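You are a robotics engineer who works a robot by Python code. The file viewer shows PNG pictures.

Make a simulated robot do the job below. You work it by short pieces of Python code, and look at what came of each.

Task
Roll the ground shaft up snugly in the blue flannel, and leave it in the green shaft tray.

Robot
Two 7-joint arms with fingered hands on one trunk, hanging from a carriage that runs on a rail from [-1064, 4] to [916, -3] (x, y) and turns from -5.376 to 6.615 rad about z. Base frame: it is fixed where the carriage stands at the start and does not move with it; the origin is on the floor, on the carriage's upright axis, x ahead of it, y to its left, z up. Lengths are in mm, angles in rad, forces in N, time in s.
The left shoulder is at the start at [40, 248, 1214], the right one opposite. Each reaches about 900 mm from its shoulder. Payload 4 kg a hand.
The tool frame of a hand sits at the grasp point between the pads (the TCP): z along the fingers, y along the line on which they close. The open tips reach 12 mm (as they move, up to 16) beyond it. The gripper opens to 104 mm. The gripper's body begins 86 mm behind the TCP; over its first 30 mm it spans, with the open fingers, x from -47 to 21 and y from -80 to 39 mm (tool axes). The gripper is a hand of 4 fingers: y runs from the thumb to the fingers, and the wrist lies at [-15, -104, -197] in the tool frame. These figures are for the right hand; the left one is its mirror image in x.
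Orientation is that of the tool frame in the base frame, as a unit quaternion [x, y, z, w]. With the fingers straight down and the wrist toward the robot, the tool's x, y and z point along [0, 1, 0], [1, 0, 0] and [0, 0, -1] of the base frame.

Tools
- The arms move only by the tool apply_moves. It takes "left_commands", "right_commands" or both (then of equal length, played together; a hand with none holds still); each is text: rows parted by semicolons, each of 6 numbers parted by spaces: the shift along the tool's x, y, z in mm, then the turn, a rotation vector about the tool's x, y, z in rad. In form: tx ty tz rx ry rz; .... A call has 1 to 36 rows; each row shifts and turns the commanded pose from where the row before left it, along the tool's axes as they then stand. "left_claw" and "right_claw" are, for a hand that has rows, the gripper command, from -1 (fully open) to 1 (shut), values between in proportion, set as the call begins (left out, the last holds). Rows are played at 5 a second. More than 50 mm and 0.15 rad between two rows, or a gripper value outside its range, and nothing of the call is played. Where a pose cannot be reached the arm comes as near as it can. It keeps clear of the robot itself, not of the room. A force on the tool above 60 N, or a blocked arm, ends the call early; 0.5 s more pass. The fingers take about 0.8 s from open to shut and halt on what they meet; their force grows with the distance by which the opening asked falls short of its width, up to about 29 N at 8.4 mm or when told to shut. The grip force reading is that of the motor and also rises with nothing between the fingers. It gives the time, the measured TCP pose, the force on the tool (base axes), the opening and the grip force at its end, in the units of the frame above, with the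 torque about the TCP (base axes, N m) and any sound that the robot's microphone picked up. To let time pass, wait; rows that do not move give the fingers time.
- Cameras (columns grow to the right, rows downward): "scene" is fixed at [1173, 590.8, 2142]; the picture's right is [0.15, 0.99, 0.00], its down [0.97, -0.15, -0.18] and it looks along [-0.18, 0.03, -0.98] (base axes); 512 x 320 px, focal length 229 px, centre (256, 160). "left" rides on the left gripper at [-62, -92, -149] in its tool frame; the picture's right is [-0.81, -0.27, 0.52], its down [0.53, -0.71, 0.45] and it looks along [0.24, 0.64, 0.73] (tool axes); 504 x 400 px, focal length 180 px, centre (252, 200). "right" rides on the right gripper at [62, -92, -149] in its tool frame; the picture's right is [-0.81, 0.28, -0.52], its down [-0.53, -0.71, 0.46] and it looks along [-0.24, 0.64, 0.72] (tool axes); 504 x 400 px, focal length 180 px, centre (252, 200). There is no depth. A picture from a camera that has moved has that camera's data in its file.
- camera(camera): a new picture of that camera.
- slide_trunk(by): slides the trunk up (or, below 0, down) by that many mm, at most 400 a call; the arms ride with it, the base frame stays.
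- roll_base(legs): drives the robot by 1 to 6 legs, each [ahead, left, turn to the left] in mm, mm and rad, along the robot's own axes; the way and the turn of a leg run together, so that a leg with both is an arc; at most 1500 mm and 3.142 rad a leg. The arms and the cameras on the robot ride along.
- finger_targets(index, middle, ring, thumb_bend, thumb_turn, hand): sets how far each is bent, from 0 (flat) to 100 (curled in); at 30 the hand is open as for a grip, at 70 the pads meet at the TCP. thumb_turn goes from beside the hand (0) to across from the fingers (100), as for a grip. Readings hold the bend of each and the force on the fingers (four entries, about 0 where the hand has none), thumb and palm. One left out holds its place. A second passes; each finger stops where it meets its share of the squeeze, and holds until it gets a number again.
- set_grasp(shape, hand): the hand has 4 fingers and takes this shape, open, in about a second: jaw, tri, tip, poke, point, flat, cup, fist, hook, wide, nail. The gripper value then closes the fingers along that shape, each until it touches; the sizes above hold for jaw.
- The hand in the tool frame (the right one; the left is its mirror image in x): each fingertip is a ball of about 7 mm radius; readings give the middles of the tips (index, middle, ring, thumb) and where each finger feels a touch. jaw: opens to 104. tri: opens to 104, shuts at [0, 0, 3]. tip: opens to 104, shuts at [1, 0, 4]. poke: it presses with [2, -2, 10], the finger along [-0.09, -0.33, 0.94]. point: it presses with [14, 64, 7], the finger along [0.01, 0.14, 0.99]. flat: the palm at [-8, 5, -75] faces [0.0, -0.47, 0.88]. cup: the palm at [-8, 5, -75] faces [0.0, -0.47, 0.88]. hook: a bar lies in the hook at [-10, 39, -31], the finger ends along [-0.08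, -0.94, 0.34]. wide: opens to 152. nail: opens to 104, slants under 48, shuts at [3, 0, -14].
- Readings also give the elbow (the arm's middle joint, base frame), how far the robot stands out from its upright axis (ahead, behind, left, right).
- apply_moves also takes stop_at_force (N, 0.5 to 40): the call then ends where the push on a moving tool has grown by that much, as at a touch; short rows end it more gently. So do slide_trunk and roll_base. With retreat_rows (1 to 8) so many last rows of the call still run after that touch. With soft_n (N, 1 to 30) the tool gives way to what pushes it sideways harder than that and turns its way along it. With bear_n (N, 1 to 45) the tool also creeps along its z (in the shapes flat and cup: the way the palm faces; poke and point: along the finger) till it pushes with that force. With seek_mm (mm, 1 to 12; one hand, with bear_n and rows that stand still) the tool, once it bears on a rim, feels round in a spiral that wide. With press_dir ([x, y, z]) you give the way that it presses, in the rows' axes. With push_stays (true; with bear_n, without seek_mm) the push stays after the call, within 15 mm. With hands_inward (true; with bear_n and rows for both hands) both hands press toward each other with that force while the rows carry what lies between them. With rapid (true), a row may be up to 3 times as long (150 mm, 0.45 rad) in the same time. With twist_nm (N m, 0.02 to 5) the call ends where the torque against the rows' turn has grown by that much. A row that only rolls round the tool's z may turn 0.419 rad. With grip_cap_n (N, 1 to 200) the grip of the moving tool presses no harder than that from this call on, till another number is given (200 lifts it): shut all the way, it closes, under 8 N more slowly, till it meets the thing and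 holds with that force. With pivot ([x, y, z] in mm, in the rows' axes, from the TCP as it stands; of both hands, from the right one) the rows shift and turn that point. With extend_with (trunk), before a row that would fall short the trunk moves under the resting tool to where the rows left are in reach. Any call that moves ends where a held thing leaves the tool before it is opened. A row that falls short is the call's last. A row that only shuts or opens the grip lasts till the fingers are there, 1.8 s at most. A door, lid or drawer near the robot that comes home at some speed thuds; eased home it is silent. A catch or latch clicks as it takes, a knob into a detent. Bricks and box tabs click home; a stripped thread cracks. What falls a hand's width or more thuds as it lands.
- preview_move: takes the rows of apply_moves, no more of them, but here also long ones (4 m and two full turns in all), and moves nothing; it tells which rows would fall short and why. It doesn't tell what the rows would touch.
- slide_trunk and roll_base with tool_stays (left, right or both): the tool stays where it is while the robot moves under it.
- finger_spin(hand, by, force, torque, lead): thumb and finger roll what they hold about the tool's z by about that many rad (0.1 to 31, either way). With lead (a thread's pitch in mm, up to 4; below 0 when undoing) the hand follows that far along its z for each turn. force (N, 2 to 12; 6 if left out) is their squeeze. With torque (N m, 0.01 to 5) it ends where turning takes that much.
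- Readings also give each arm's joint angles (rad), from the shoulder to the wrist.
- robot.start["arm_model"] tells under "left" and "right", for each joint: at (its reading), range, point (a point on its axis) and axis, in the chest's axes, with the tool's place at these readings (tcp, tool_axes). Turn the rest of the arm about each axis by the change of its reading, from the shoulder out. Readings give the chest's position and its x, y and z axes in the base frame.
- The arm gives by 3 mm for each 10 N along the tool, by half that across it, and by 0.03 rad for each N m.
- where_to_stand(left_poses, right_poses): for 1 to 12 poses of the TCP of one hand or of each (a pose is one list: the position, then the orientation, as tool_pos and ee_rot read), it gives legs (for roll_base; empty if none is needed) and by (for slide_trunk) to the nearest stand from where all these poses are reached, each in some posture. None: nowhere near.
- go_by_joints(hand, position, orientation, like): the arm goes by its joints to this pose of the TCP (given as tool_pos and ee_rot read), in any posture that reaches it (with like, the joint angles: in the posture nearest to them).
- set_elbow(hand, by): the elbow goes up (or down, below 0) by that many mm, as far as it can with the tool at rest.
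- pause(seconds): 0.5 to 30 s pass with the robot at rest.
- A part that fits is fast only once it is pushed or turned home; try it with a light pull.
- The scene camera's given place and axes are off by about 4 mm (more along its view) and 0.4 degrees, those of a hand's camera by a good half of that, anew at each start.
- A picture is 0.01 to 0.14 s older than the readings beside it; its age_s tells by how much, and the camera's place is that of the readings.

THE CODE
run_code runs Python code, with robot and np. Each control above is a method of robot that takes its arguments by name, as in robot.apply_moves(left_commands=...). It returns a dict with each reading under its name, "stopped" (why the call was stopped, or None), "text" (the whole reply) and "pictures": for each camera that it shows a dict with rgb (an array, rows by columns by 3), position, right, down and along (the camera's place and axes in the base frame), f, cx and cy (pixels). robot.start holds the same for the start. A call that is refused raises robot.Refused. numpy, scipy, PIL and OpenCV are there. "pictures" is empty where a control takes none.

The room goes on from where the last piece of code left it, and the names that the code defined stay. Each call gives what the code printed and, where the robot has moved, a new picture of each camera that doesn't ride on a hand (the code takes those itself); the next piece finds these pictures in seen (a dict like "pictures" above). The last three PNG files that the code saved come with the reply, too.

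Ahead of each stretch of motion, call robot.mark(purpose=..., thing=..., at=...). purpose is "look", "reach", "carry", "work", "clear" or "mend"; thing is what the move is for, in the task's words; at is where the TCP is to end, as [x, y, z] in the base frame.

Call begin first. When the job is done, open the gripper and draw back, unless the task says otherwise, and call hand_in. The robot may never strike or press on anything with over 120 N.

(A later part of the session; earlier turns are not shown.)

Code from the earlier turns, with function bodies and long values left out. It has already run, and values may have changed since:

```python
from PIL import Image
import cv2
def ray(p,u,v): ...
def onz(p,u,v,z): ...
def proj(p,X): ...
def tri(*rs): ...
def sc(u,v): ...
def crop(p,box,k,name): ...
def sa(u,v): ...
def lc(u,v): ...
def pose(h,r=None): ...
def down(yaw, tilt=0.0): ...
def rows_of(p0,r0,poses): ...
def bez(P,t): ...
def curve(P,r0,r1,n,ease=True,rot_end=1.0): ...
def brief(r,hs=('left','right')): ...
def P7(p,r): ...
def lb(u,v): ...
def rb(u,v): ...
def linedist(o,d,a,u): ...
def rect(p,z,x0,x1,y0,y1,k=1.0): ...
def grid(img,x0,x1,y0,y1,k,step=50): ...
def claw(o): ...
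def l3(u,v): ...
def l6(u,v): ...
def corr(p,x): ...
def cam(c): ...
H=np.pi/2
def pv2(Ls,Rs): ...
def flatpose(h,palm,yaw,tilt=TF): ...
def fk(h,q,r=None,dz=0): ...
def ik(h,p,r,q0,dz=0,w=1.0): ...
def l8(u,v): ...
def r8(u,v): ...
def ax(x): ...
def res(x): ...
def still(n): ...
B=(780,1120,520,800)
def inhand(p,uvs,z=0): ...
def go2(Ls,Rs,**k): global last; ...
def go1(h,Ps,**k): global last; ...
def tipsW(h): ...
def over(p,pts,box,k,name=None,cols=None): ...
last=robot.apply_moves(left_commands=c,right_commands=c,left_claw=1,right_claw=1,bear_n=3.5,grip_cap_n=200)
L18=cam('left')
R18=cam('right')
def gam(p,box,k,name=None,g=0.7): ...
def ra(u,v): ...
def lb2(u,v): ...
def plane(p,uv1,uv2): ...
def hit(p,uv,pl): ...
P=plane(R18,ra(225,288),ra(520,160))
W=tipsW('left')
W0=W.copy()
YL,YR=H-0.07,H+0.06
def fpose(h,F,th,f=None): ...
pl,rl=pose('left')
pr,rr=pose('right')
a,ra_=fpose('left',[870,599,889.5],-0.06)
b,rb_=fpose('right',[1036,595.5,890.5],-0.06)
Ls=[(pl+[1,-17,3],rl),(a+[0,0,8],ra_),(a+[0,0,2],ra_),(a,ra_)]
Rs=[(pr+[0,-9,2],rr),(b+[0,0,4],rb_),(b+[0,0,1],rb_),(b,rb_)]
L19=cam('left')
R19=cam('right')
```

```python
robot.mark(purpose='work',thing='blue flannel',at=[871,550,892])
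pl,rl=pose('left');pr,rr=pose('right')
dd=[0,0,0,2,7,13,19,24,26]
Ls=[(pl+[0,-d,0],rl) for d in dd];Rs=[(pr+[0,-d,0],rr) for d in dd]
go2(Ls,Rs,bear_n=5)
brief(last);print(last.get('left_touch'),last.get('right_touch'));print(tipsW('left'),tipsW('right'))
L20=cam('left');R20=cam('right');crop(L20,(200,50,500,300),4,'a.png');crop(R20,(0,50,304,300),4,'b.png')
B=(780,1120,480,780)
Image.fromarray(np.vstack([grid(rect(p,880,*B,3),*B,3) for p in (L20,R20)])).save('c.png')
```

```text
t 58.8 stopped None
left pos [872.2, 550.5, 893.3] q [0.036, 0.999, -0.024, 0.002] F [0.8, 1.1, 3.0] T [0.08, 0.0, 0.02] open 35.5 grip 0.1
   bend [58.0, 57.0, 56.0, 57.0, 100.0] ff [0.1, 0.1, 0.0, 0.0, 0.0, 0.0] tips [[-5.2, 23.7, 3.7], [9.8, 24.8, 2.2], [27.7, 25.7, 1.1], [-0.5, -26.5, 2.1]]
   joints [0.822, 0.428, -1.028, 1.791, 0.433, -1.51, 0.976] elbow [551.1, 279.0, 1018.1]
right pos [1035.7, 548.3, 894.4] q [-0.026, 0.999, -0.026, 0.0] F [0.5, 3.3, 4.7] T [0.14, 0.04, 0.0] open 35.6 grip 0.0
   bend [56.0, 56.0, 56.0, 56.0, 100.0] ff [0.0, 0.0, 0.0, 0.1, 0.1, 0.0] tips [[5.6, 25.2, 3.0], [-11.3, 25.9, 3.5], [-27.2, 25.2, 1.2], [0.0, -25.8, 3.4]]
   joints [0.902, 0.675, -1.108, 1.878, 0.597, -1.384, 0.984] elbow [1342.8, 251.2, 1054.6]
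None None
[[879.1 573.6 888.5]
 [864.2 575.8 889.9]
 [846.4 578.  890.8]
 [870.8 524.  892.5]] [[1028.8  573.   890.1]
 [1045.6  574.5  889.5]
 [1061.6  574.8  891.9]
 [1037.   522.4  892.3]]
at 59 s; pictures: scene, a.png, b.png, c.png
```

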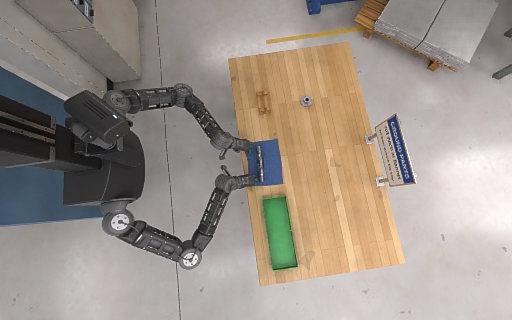

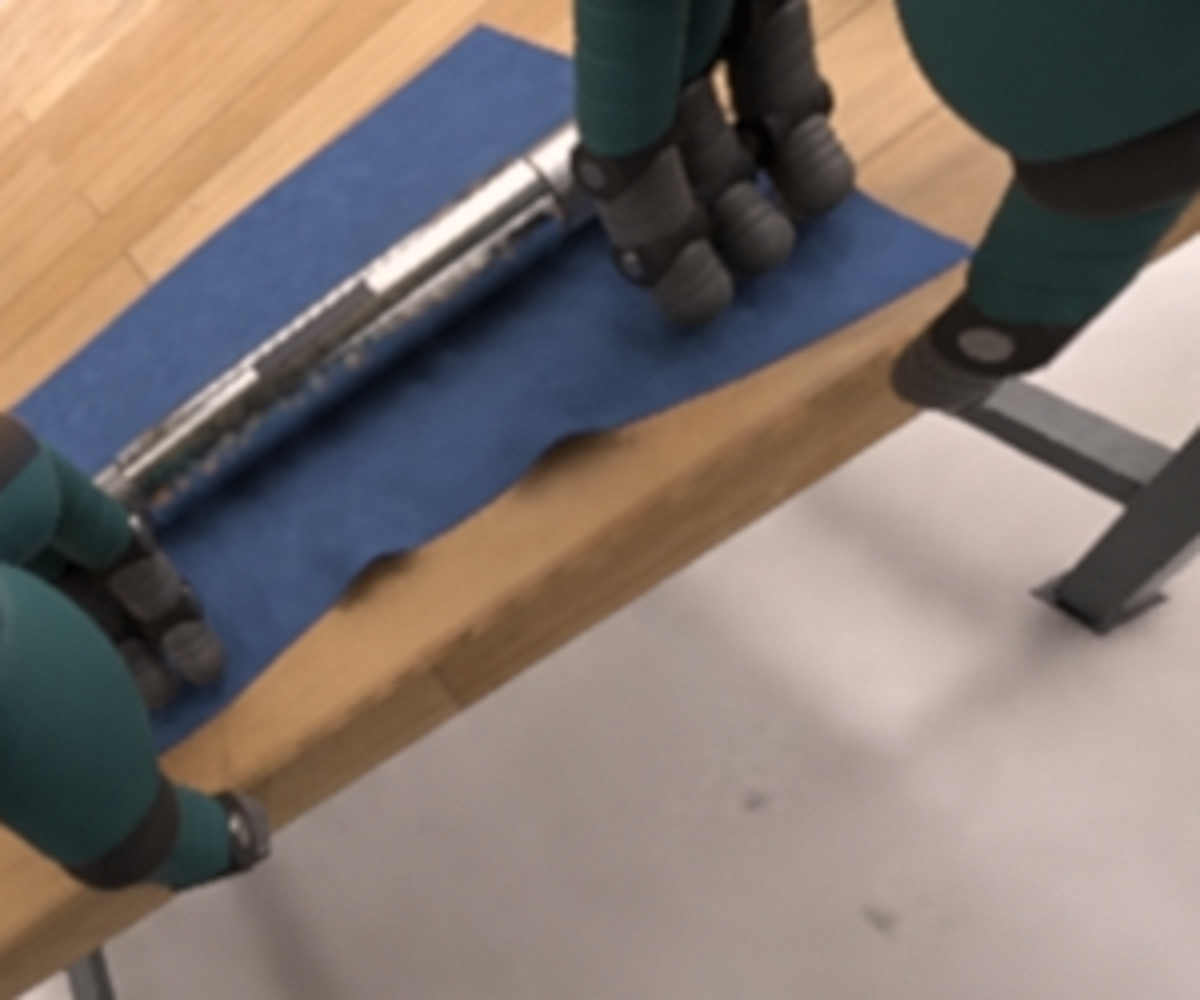

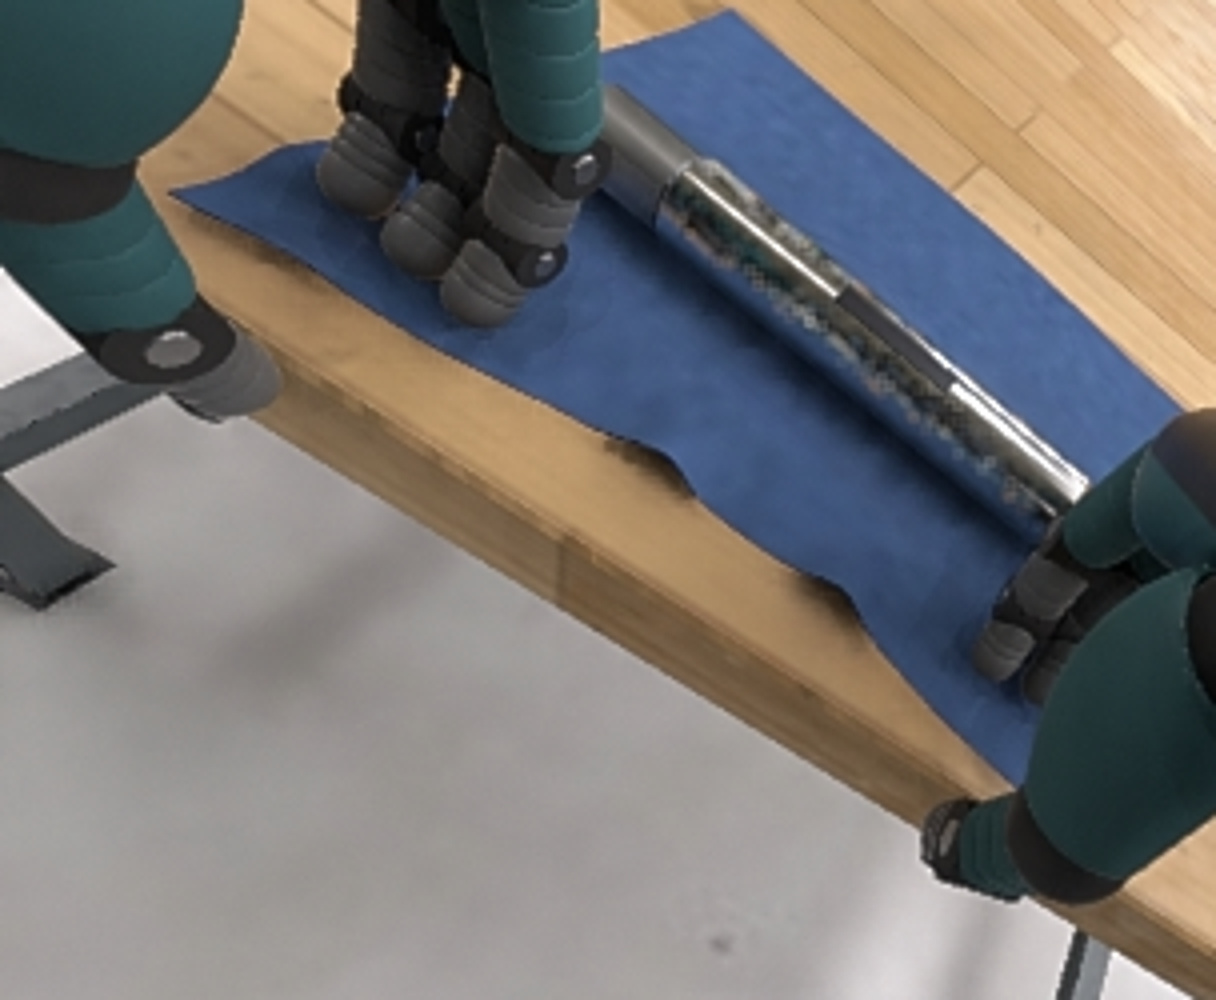

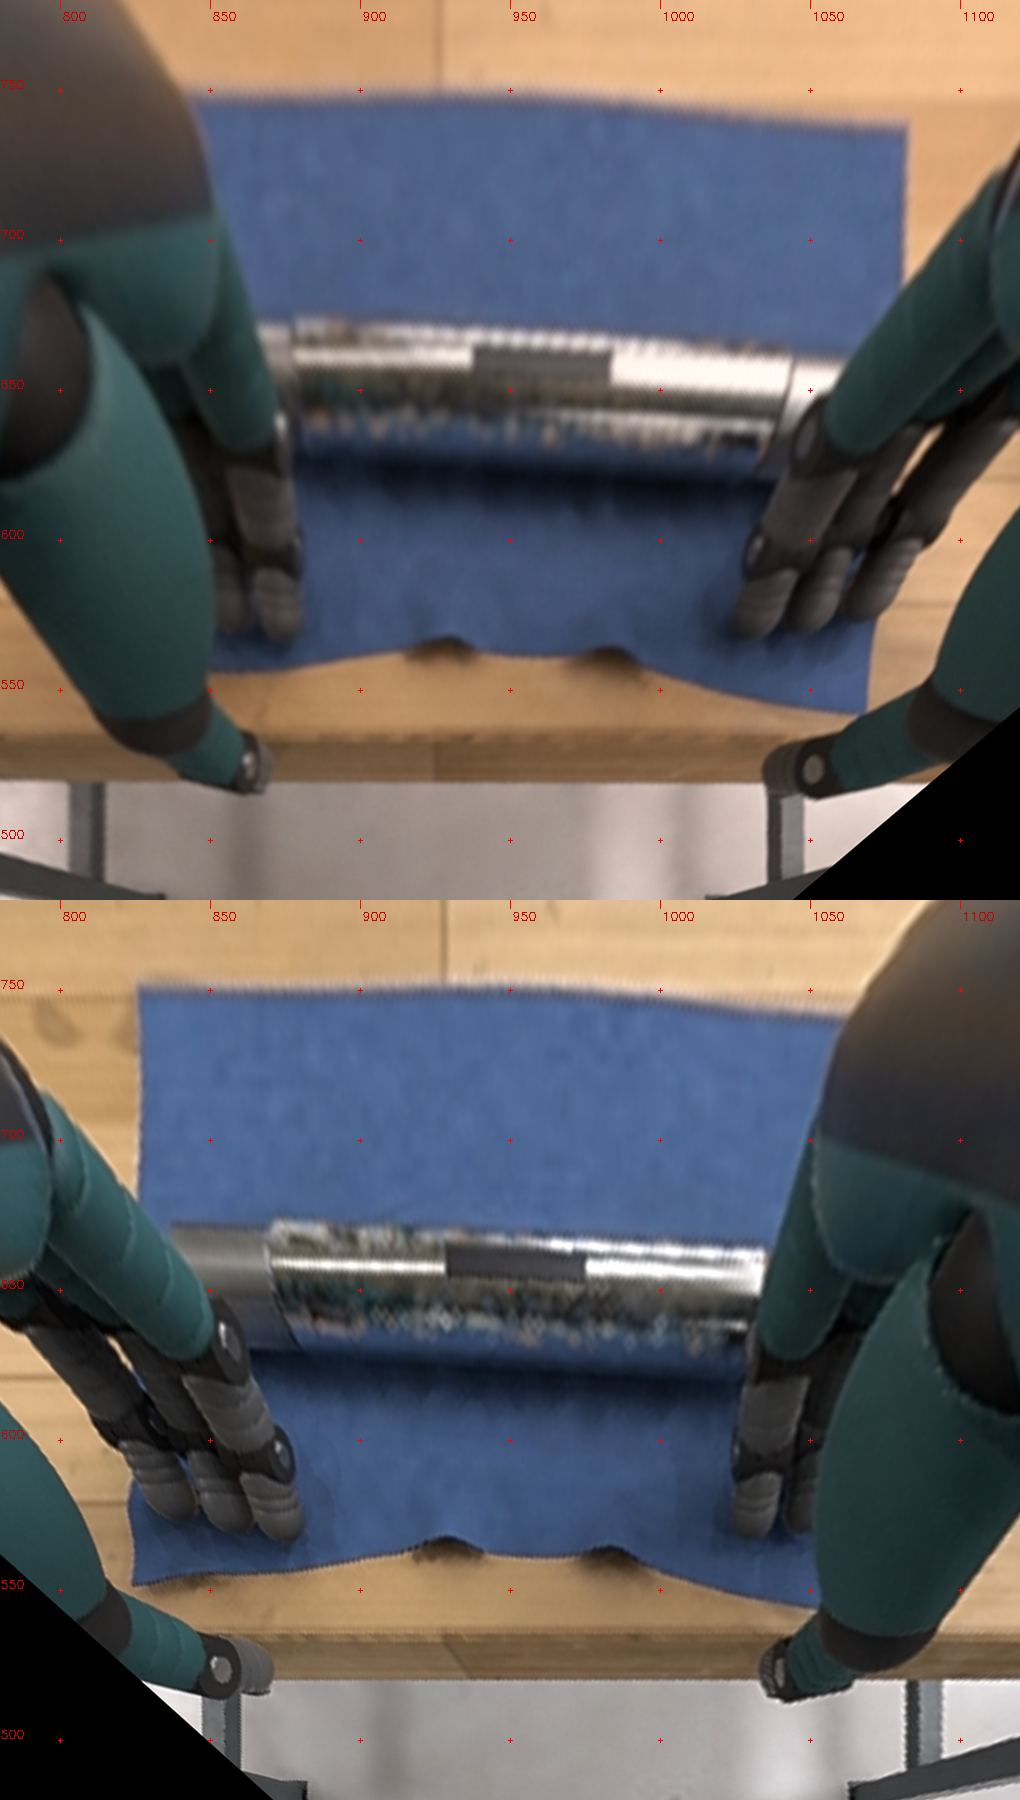

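```python
pl,rl=pose('left')
go1('left',[(pl+[0,1,4.5],rl),(pl+[0,10,4.5],rl),(pl+[0,12,0.5],rl)])
print(tipsW('left'))
pl,rl=pose('left');pr,rr=pose('right')
dl=tipsW('left')[:2,1].mean()-538;dr=tipsW('right')[:2,1].mean()-538.5;print(dl,dr)
uu=[0,0,0]+[0.4*u+0.6*(3*u*u-2*u**3) for u in np.arange(1,17)/16]
Ls=[(pl+[0,-dl*u,0],rl) for u in uu];Rs=[(pr+[0,-max(0,dl*u-(dl-dr)),0],rr) for u in uu]
robot.mark(purpose='work',thing='blue flannel',at=[872,513,893])
go2(Ls,Rs,bear_n=6.5)
brief(last);print(last.get('left_touch'),last.get('right_touch'));print(tipsW('left'),tipsW('right'))
L21=cam('left');R21=cam('right');crop(L21,(200,50,500,300),4,'a.png');crop(R21,(0,50,304,300),4,'b.png')
Image.fromarray(np.vstack([grid(rect(p,880,*B,3),*B,3) for p in (L21,R21)])).save('c.png')
```

```text
[[877.5 584.5 886.4]
 [862.  585.9 886.4]
 [844.5 589.1 889.3]
 [868.7 535.  891.2]]
47.24061926976992 34.70076170979996
t 64.3 stopped None
left pos [870.3, 516.6, 892.2] q [0.036, 0.999, -0.023, 0.003] F [1.1, 2.1, 6.7] T [0.22, -0.02, -0.03] open 35.0 grip 0.0
   bend [56.0, 56.0, 56.0, 57.0, 100.0] ff [0.0, 0.1, 0.0, 0.0, 0.0, 0.1] tips [[-6.1, 25.2, 3.9], [12.0, 24.8, 4.6], [27.7, 25.7, 1.1], [-0.5, -26.5, 2.1]]
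   joints [0.77, 0.461, -1.031, 1.913, 0.4, -1.562, 1.021] elbow [543.5, 266.1, 1007.3]
right pos [1034.0, 514.7, 892.8] q [-0.026, 0.999, -0.025, -0.002] F [0.0, 2.6, 5.4] T [0.19, 0.05, 0.02] open 36.3 grip 0.0
   bend [57.0, 56.0, 56.0, 56.0, 100.0] ff [0.0, 0.0, 0.0, 0.0, 0.0, 0.0] tips [[6.7, 24.2, 3.9], [-10.5, 24.5, 4.3], [-27.2, 25.2, 1.2], [0.0, -25.8, 3.4]]
   joints [0.853, 0.726, -1.107, 2.002, 0.567, -1.417, 1.044] elbow [1356.3, 234.8, 1053.8]
None None
[[878.2 541.1 887.2]
 [860.1 542.  886.4]
 [844.5 544.1 889.7]
 [868.9 490.1 891.3]] [[1026.   538.3  887.7]
 [1043.2  539.5  887.2]
 [1059.8  541.2  890.2]
 [1035.3  488.8  890.7]]
at 64 s; pictures: scene, a.png, b.png, c.png
```

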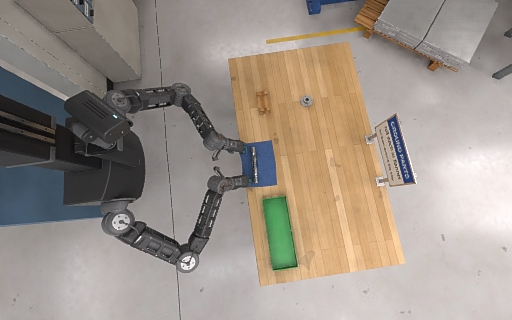

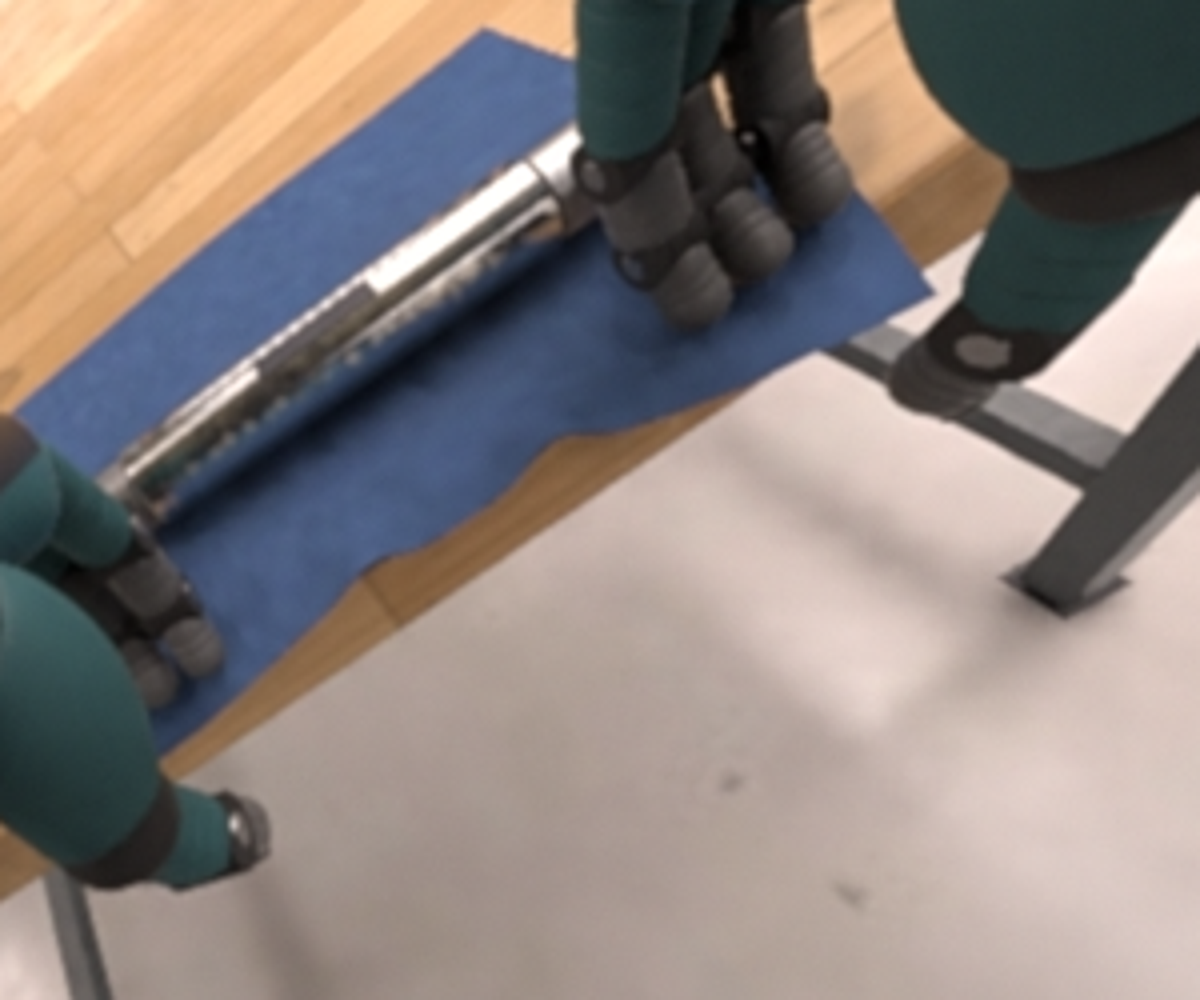

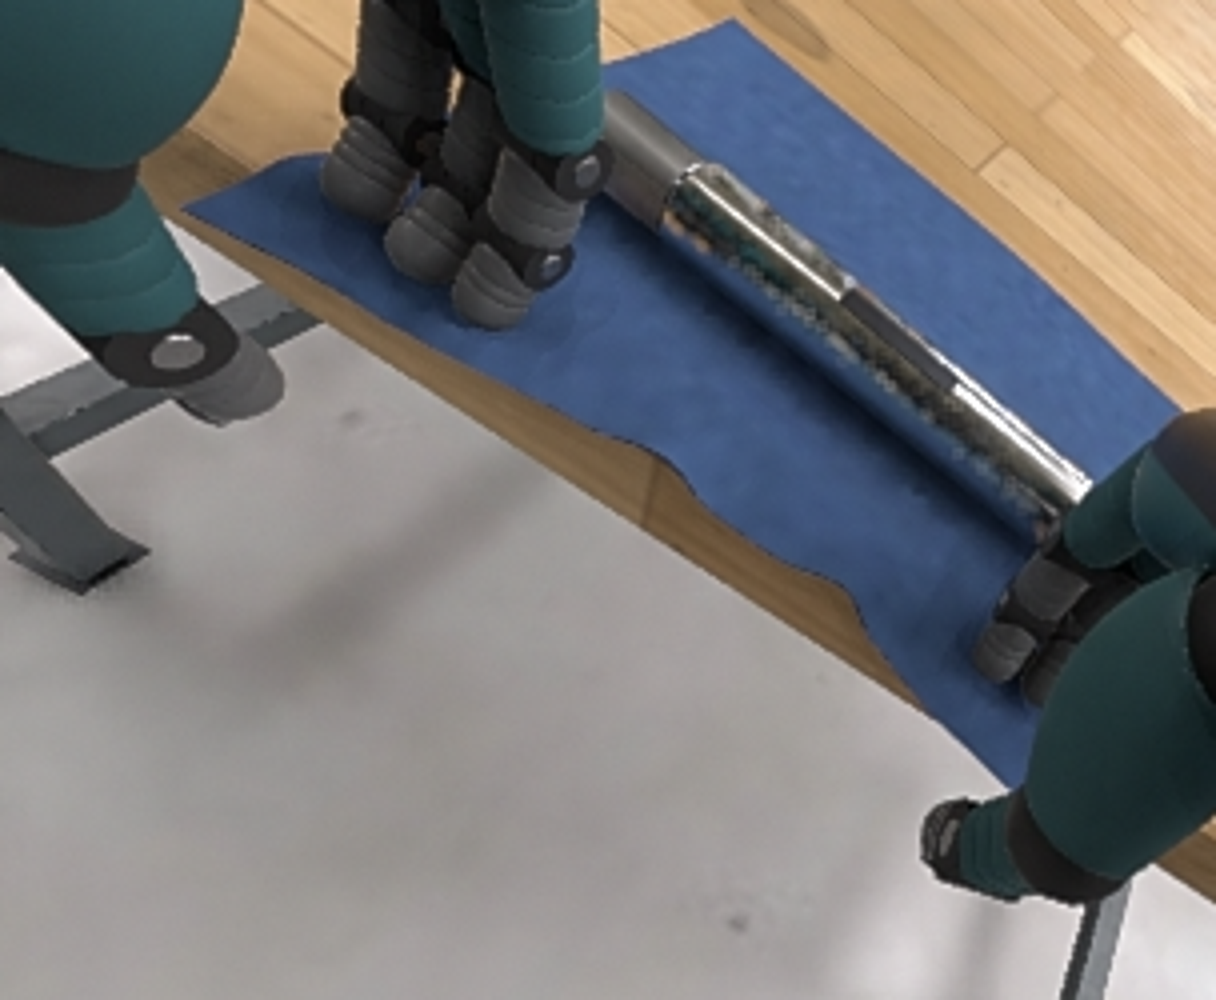

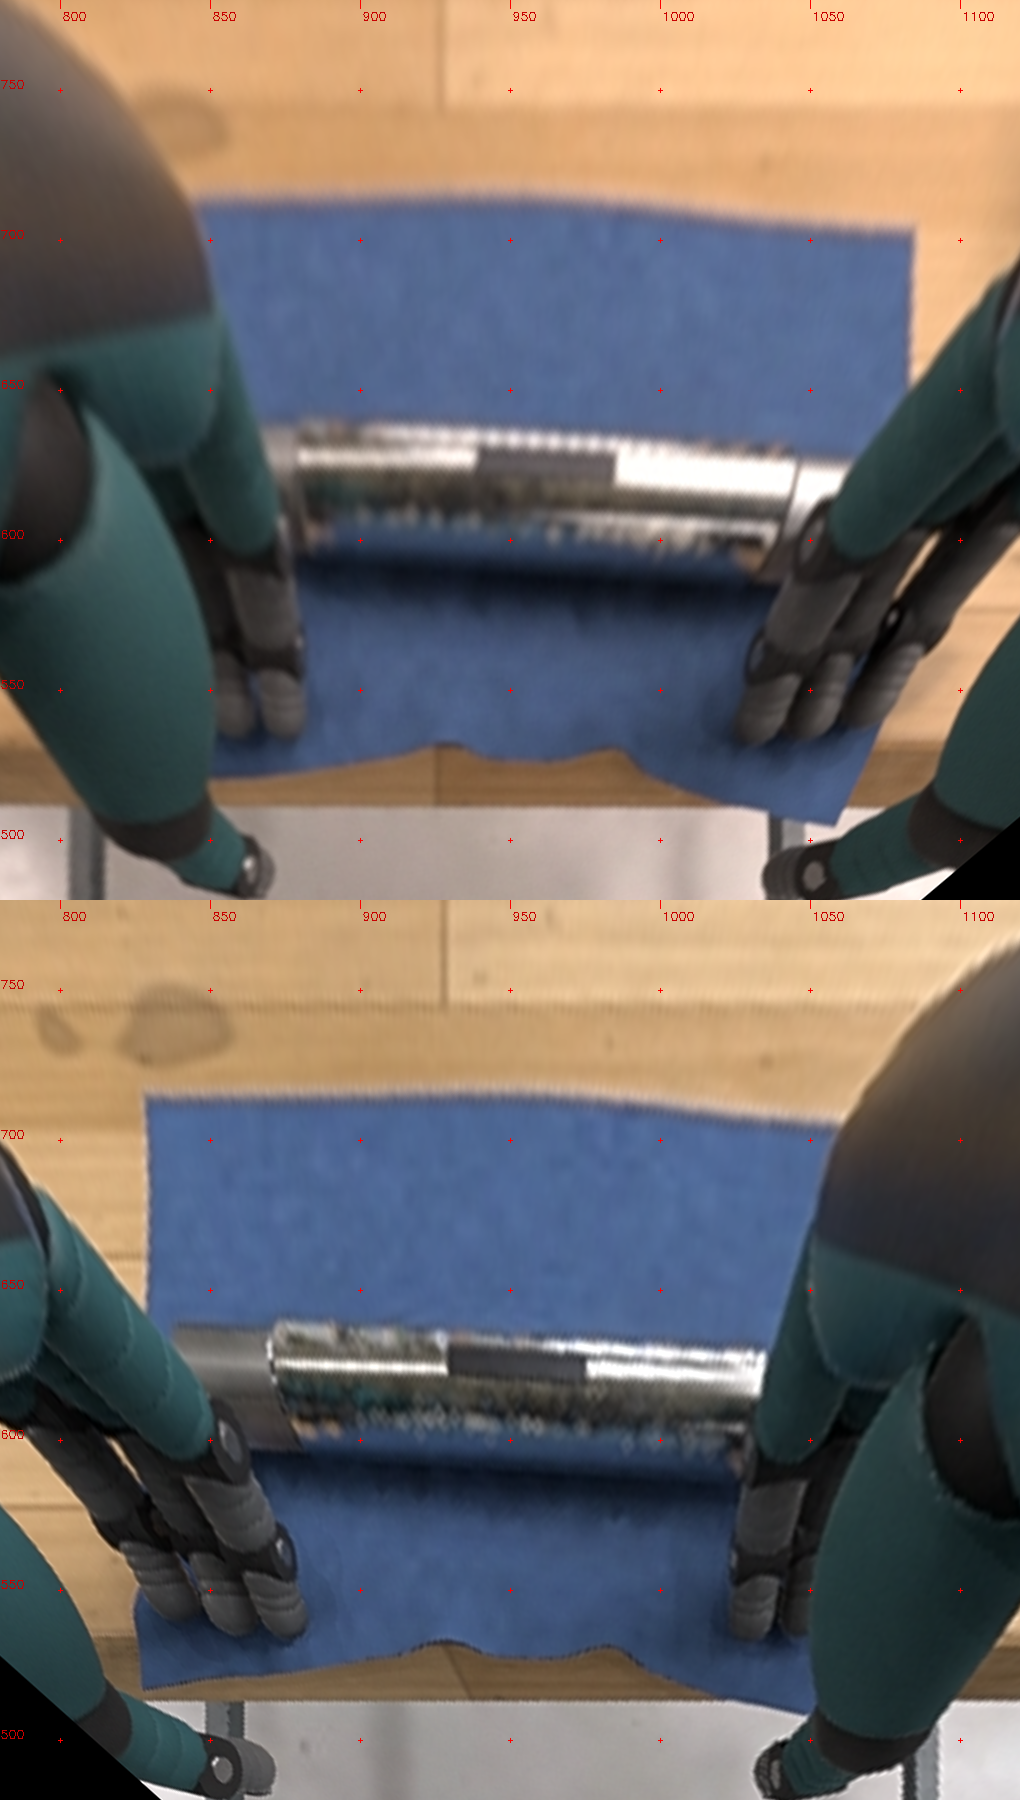

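```python
pl,rl=pose('left');pr,rr=pose('right')
FL=tipsW('left')[:2].mean(0);FR=tipsW('right')[:2].mean(0)
fl=np.array(last['left_fingertips'])[:2].mean(0);fr=np.array(last['right_fingertips'])[:2].mean(0)
TH=0.78
Ls=[(pl+[0,-2,0],rl),(pl+[0,-5,0],rl),(pl+[0,-7,0],rl)];Rs=[(pr,rr)]*3
for y,z,th in [(536,892,-0.03),(537,896,0.07),(537,897,0.21),(537,897,0.35),(538,896,0.49),(539,896,0.63),(542,895,0.74),(549,895,TH),(554,895,TH)]:
    Ls.append(fpose('left',[869,y,z-0.5],th,fl));Rs.append(fpose('right',[1034.5,y,z+0.5],th,fr))
print(pv2(Ls,Rs))
for p,r in Rs: print(p+r.apply(last['right_fingertips'][3]))
```

```text
every row is in reach
left fingertips at the last pose, as now bent (base frame): [[878.0, 549.0, 891.0], [861.0, 550.0, 891.0], [844.0, 550.0, 894.0], [869.0, 512.0, 856.0]]
right fingertips at the last pose, as now bent (base frame): [[1029.0, 549.0, 891.0], [1046.0, 551.0, 892.0], [1062.0, 550.0, 894.0], [1037.0, 513.0, 857.0]]
[1035.3  488.8  890.7]
[1035.3  488.8  890.7]
[1035.3  488.8  890.7]
[1035.6  485.9  894.7]
[1035.6  486.9  893.7]
[1035.6  487.8  887.7]
[1035.4  489.6  881. ]
[1035.3  493.4  873.5]
[1035.1  498.   867.5]
[1034.9  504.4  862.2]
[1034.8  512.8  860.7]
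[1034.8  517.8  860.7]
at 64 s; pictures: scene
```

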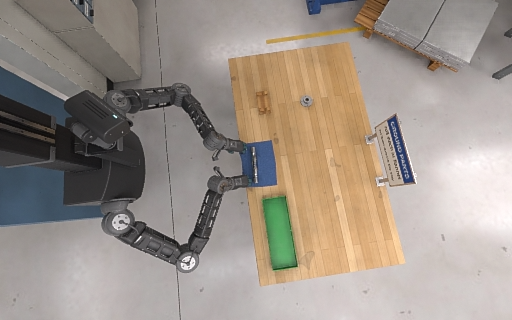

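```python
off=np.array([0,2.5,3.5])
Ls2=Ls[:3]+[(p+off*(0.6 if i==0 else 1)*[1,min(1,i/3),1],r) for i,(p,r) in enumerate(Ls[3:])]
Rs2=Rs[:3]+[(p+off*(0.6 if i==0 else 1)*[1,min(1,i/3),1],r) for i,(p,r) in enumerate(Rs[3:])]
robot.mark(purpose='reach',thing='blue flannel',at=Ls[-1][0].round().tolist())
go2(Ls2,Rs2)
brief(last);print(last.get('left_touch'),last.get('right_touch'));print(tipsW('left'),tipsW('right'))
L22=cam('left');R22=cam('right');crop(L22,(200,30,500,300),4,'a.png');crop(R22,(0,30,304,300),4,'b.png')
Image.fromarray(np.vstack([grid(rect(p,880,*B,3),*B,3) for p in (L22,R22)])).save('c.png')
```

```text
t 67.2 stopped None
left pos [870.3, 529.9, 879.0] q [0.03, 0.927, 0.375, 0.011] F [-0.6, -0.6, -0.9] T [0.02, -0.01, 0.0] open 33.8 grip 0.0
   bend [56.0, 56.0, 56.0, 58.0, 100.0] ff [0.0, 0.1, 0.0, 0.0, 0.1, 0.0] tips [[-6.1, 25.2, 3.9], [12.0, 24.8, 4.6], [27.7, 25.7, 1.1], [-0.5, -26.5, 2.1]]
   joints [0.56, 0.578, -1.302, 1.963, -0.719, -1.225, 1.524] elbow [511.0, 203.0, 972.8]
right pos [1035.6, 532.0, 880.7] q [-0.029, 0.927, 0.375, -0.011] F [-0.9, 0.1, -0.7] T [-0.01, 0.04, -0.03] open 36.3 grip 0.1
   bend [56.0, 56.0, 56.0, 57.0, 100.0] ff [0.0, 0.0, 0.0, 0.0, 0.0, 0.1] tips [[6.6, 25.4, 4.6], [-10.5, 24.5, 4.3], [-27.2, 25.2, 1.2], [0.0, -25.8, 3.4]]
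   joints [0.532, 0.812, -1.251, 2.056, -0.702, -1.082, 1.607] elbow [1372.4, 161.8, 1009.2]
None None
[[877.7 550.3 893.7]
 [859.7 551.6 893. ]
 [843.9 550.9 896.1]
 [869.6 512.3 859.1]] [[1027.7  553.   895. ]
 [1044.8  553.2  894.7]
 [1061.6  552.6  897.4]
 [1036.6  515.9  860.3]]
at 67 s; pictures: scene, a.png, b.png, c.png
```

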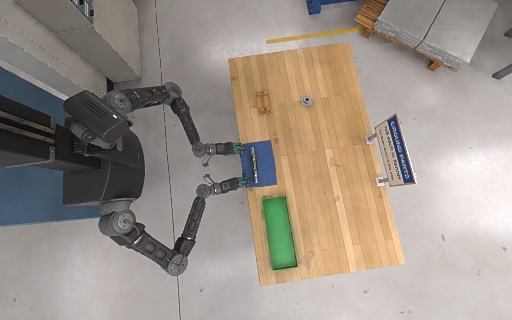

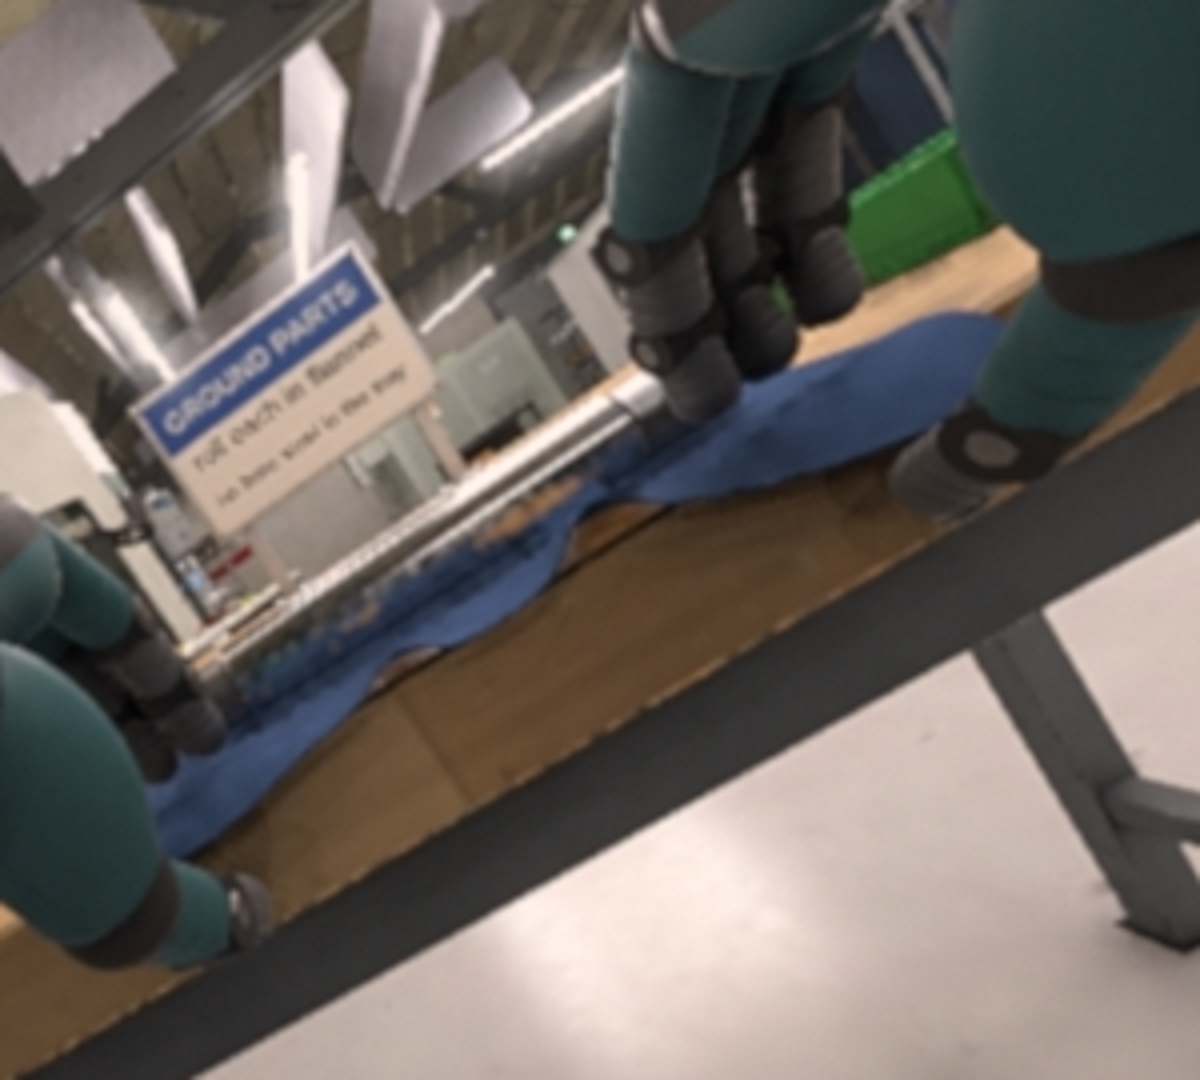

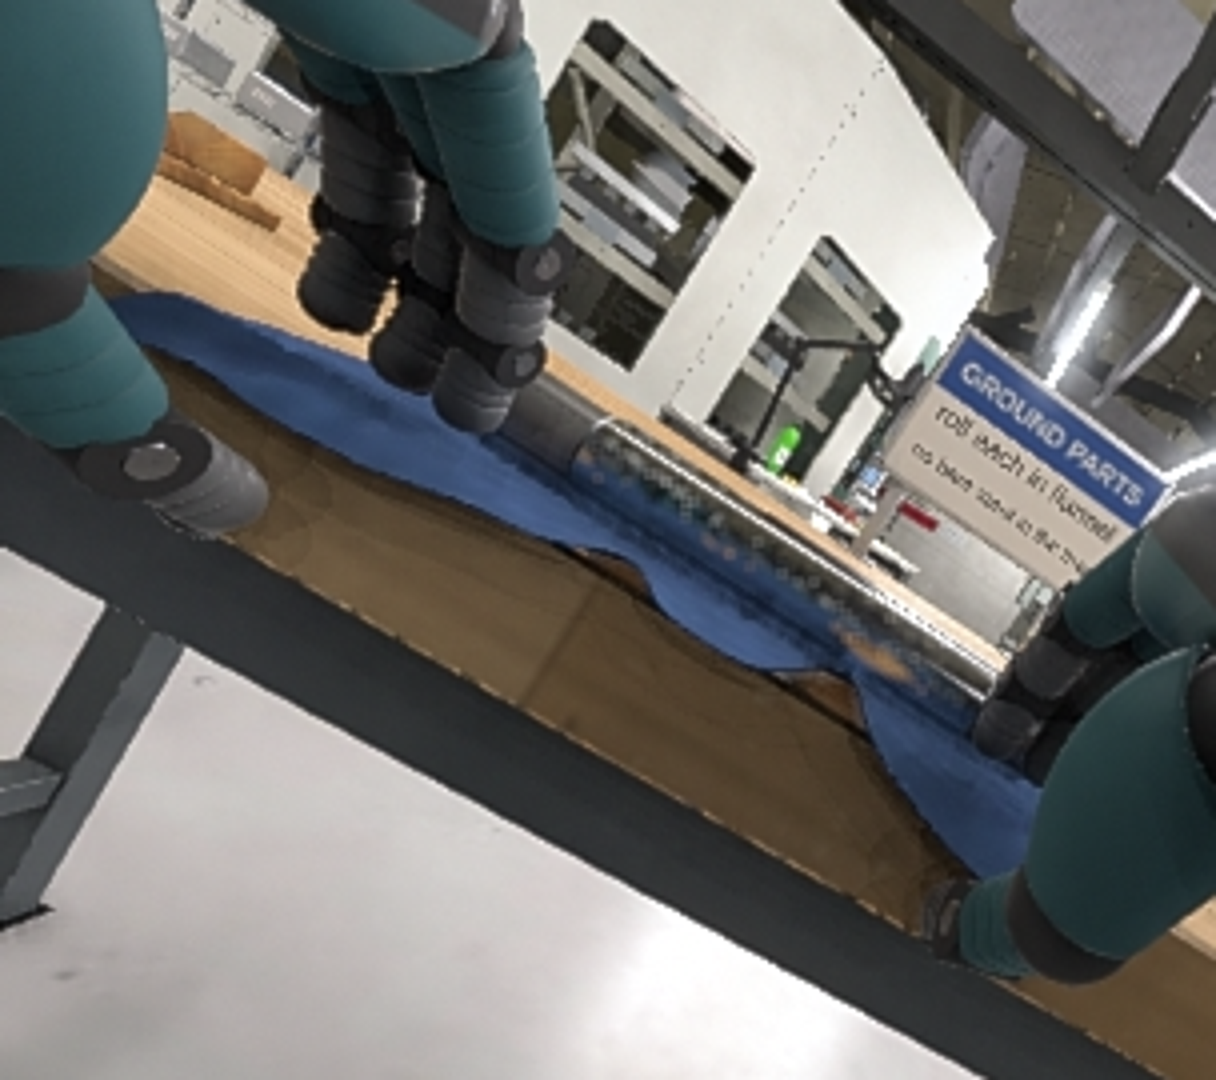

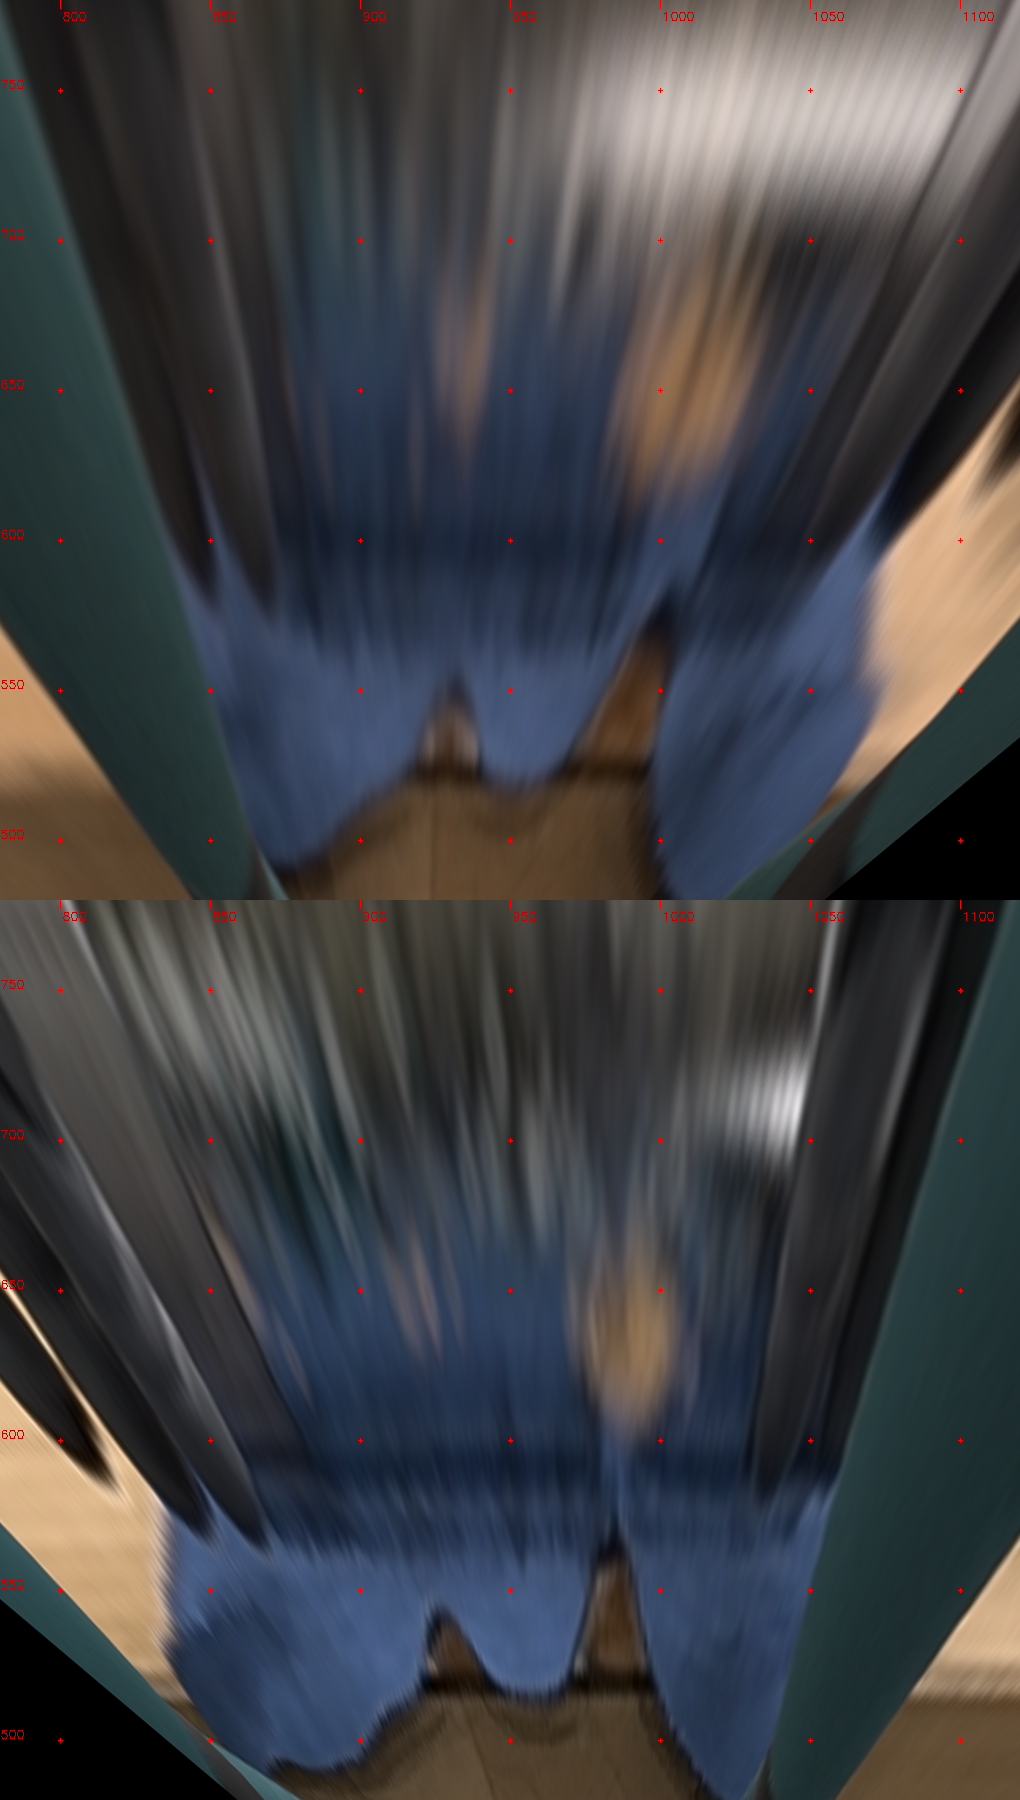

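```python
def blue(p):
    a=p['rgb'].astype(float);return cv2.GaussianBlur(((a[...,2]-a[...,0])/(a.sum(-1)+20)).astype(np.float32),(0,0),0.5)*( (a[...,2]-a[...,1])>6)
def slice_x(p,X,y0,y1,z0,z1,k=6):
    ys=np.arange(y0,y1,1/k);zs=np.arange(z1,z0,-1/k);Y,Zz=np.meshgrid(ys,zs)
    uv=proj(p,np.stack([np.full_like(Y,X),Y,Zz],-1)).astype(np.float32)-0.5
    return cv2.remap(p['rgb'],uv[...,0],uv[...,1],cv2.INTER_CUBIC)
def ax_yz(im,y0,y1,z0,z1,k=6,step=10):
    im=im.copy()
    for y in range(int(np.ceil(y0/step))*step,int(y1),step):
        for z in range(int(np.ceil(z0/step))*step,int(z1),step): cv2.drawMarker(im,(int((y-y0)*k),int((z1-z)*k)),(255,60,60),0,4,1)
        if y%20==0: cv2.putText(im,str(y),(int((y-y0)*k)-12,12),0,0.4,(255,255,0),1)
    for z in range(int(np.ceil(z0/step))*step,int(z1),step): cv2.putText(im,str(z),(0,int((z1-z)*k)+4),0,0.4,(255,255,0),1)
    return im
Y=(490,570,845,905)
rowsi=[]
for X,vs in ((869,(R21,R22,L22)),(1036,(L21,L22,R22))):
    rowsi.append(np.hstack([ax_yz(slice_x(v,X,*Y),*Y) for v in vs]))
Image.fromarray((255*(np.vstack(rowsi)/255.)**0.75).astype(np.uint8)).save('a.png')
```

```text
at 67 s; pictures: a.png
```

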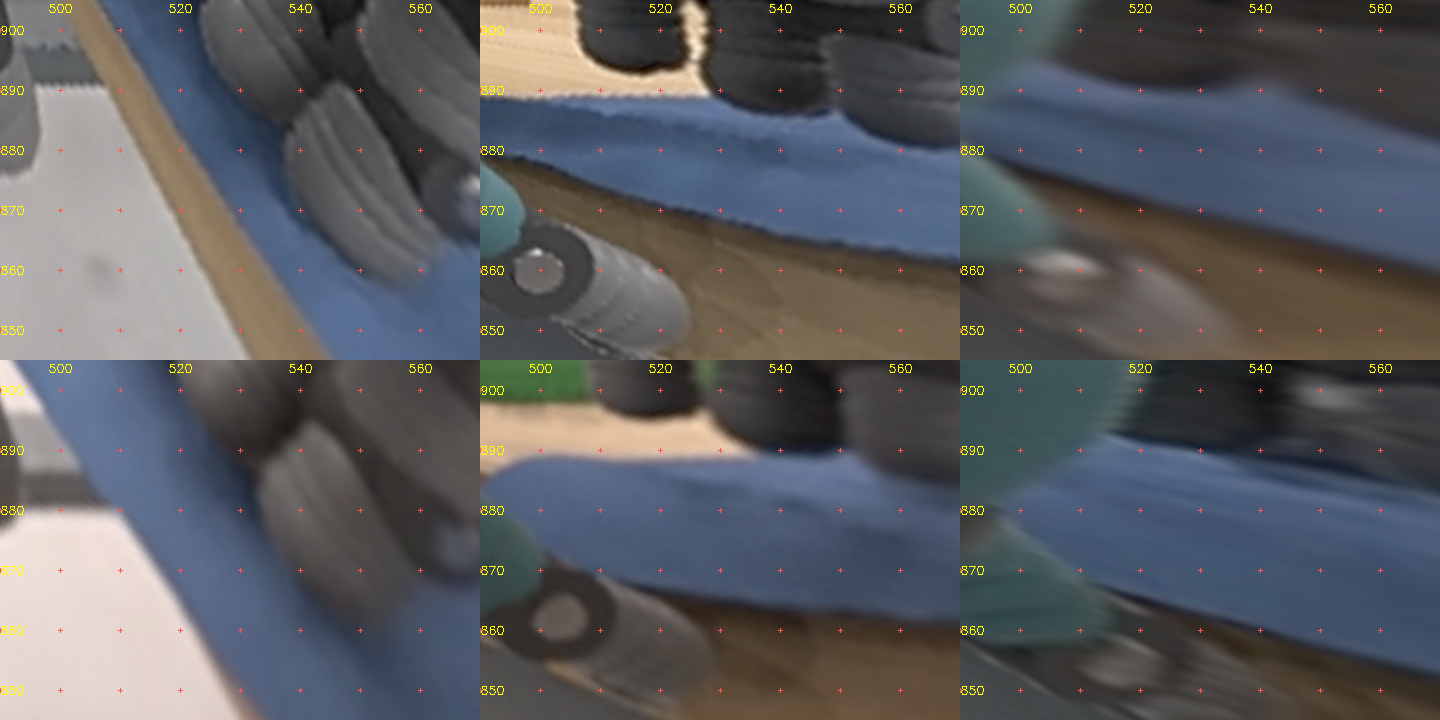

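```python
pl,rl=pose('left');pr,rr=pose('right')
tl=tipsW('left')[3];tr=tipsW('right')[3]
wl=[(518,860),(519,866),(518,874),(516.5,882),(518,889),(524,892.5),(530,892.5)]
wr=[(518.5,861),(518,868),(515.5,876),(514,884),(516,890),(521,893),(526,893)]
Ls=[(pl+[0,y-tl[1],z-tl[2]],rl) for y,z in wl];Rs=[(pr+[0,y-tr[1],z-tr[2]],rr) for y,z in wr]
robot.mark(purpose='work',thing='blue flannel',at=Ls[-1][0].round().tolist())
go2(Ls,Rs)
brief(last);print(last.get('left_touch'),last.get('right_touch'));print(tipsW('left'),tipsW('right'))
L23=cam('left');R23=cam('right');gam(L23,(200,30,500,300),4,'a.png',0.8);gam(R23,(0,30,304,300),4,'b.png',0.8)
Y=(500,580,870,930)
rowsi=[]
for X,vs in ((869,(R23,L23)),(1036,(L23,R23))):
    rowsi.append(np.hstack([ax_yz(slice_x(v,X,*Y),*Y) for v in vs]))
Image.fromarray((255*(np.vstack(rowsi)/255.)**0.75).astype(np.uint8)).save('c.png')
```

```text
t 69.1 stopped None
left pos [870.8, 548.6, 914.1] q [0.03, 0.927, 0.375, 0.011] F [0.6, 0.1, 0.3] T [0.01, -0.01, -0.02] open 33.8 grip 0.1
   bend [56.0, 56.0, 56.0, 58.0, 100.0] ff [0.1, 0.0, 0.0, 0.0, 0.0, 0.0] tips [[-6.1, 25.2, 3.9], [12.0, 24.8, 4.6], [27.7, 25.7, 1.1], [-0.5, -26.5, 2.1]]
   joints [0.62, 0.578, -1.264, 1.998, -0.623, -1.234, 1.454] elbow [510.5, 219.0, 985.3]
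right pos [1034.5, 542.6, 913.0] q [-0.029, 0.927, 0.375, -0.01] F [0.3, 0.1, 0.1] T [-0.03, 0.04, -0.01] open 36.3 grip 0.2
   bend [56.0, 56.0, 56.0, 57.0, 100.0] ff [0.0, 0.0, 0.0, 0.0, 0.0, 0.0] tips [[6.6, 25.4, 4.6], [-10.5, 24.5, 4.3], [-27.2, 25.2, 1.2], [0.0, -25.8, 3.4]]
   joints [0.59, 0.826, -1.227, 2.103, -0.602, -1.098, 1.543] elbow [1378.2, 172.5, 1019.2]
None None
[[878.2 569.  928.8]
 [860.2 570.3 928.1]
 [844.4 569.6 931.2]
 [870.1 531.  894.2]] [[1026.6  563.6  927.3]
 [1043.7  563.8  927. ]
 [1060.4  563.2  929.7]
 [1035.6  526.5  892.6]]
at 69 s; pictures: scene, a.png, b.png, c.png
```

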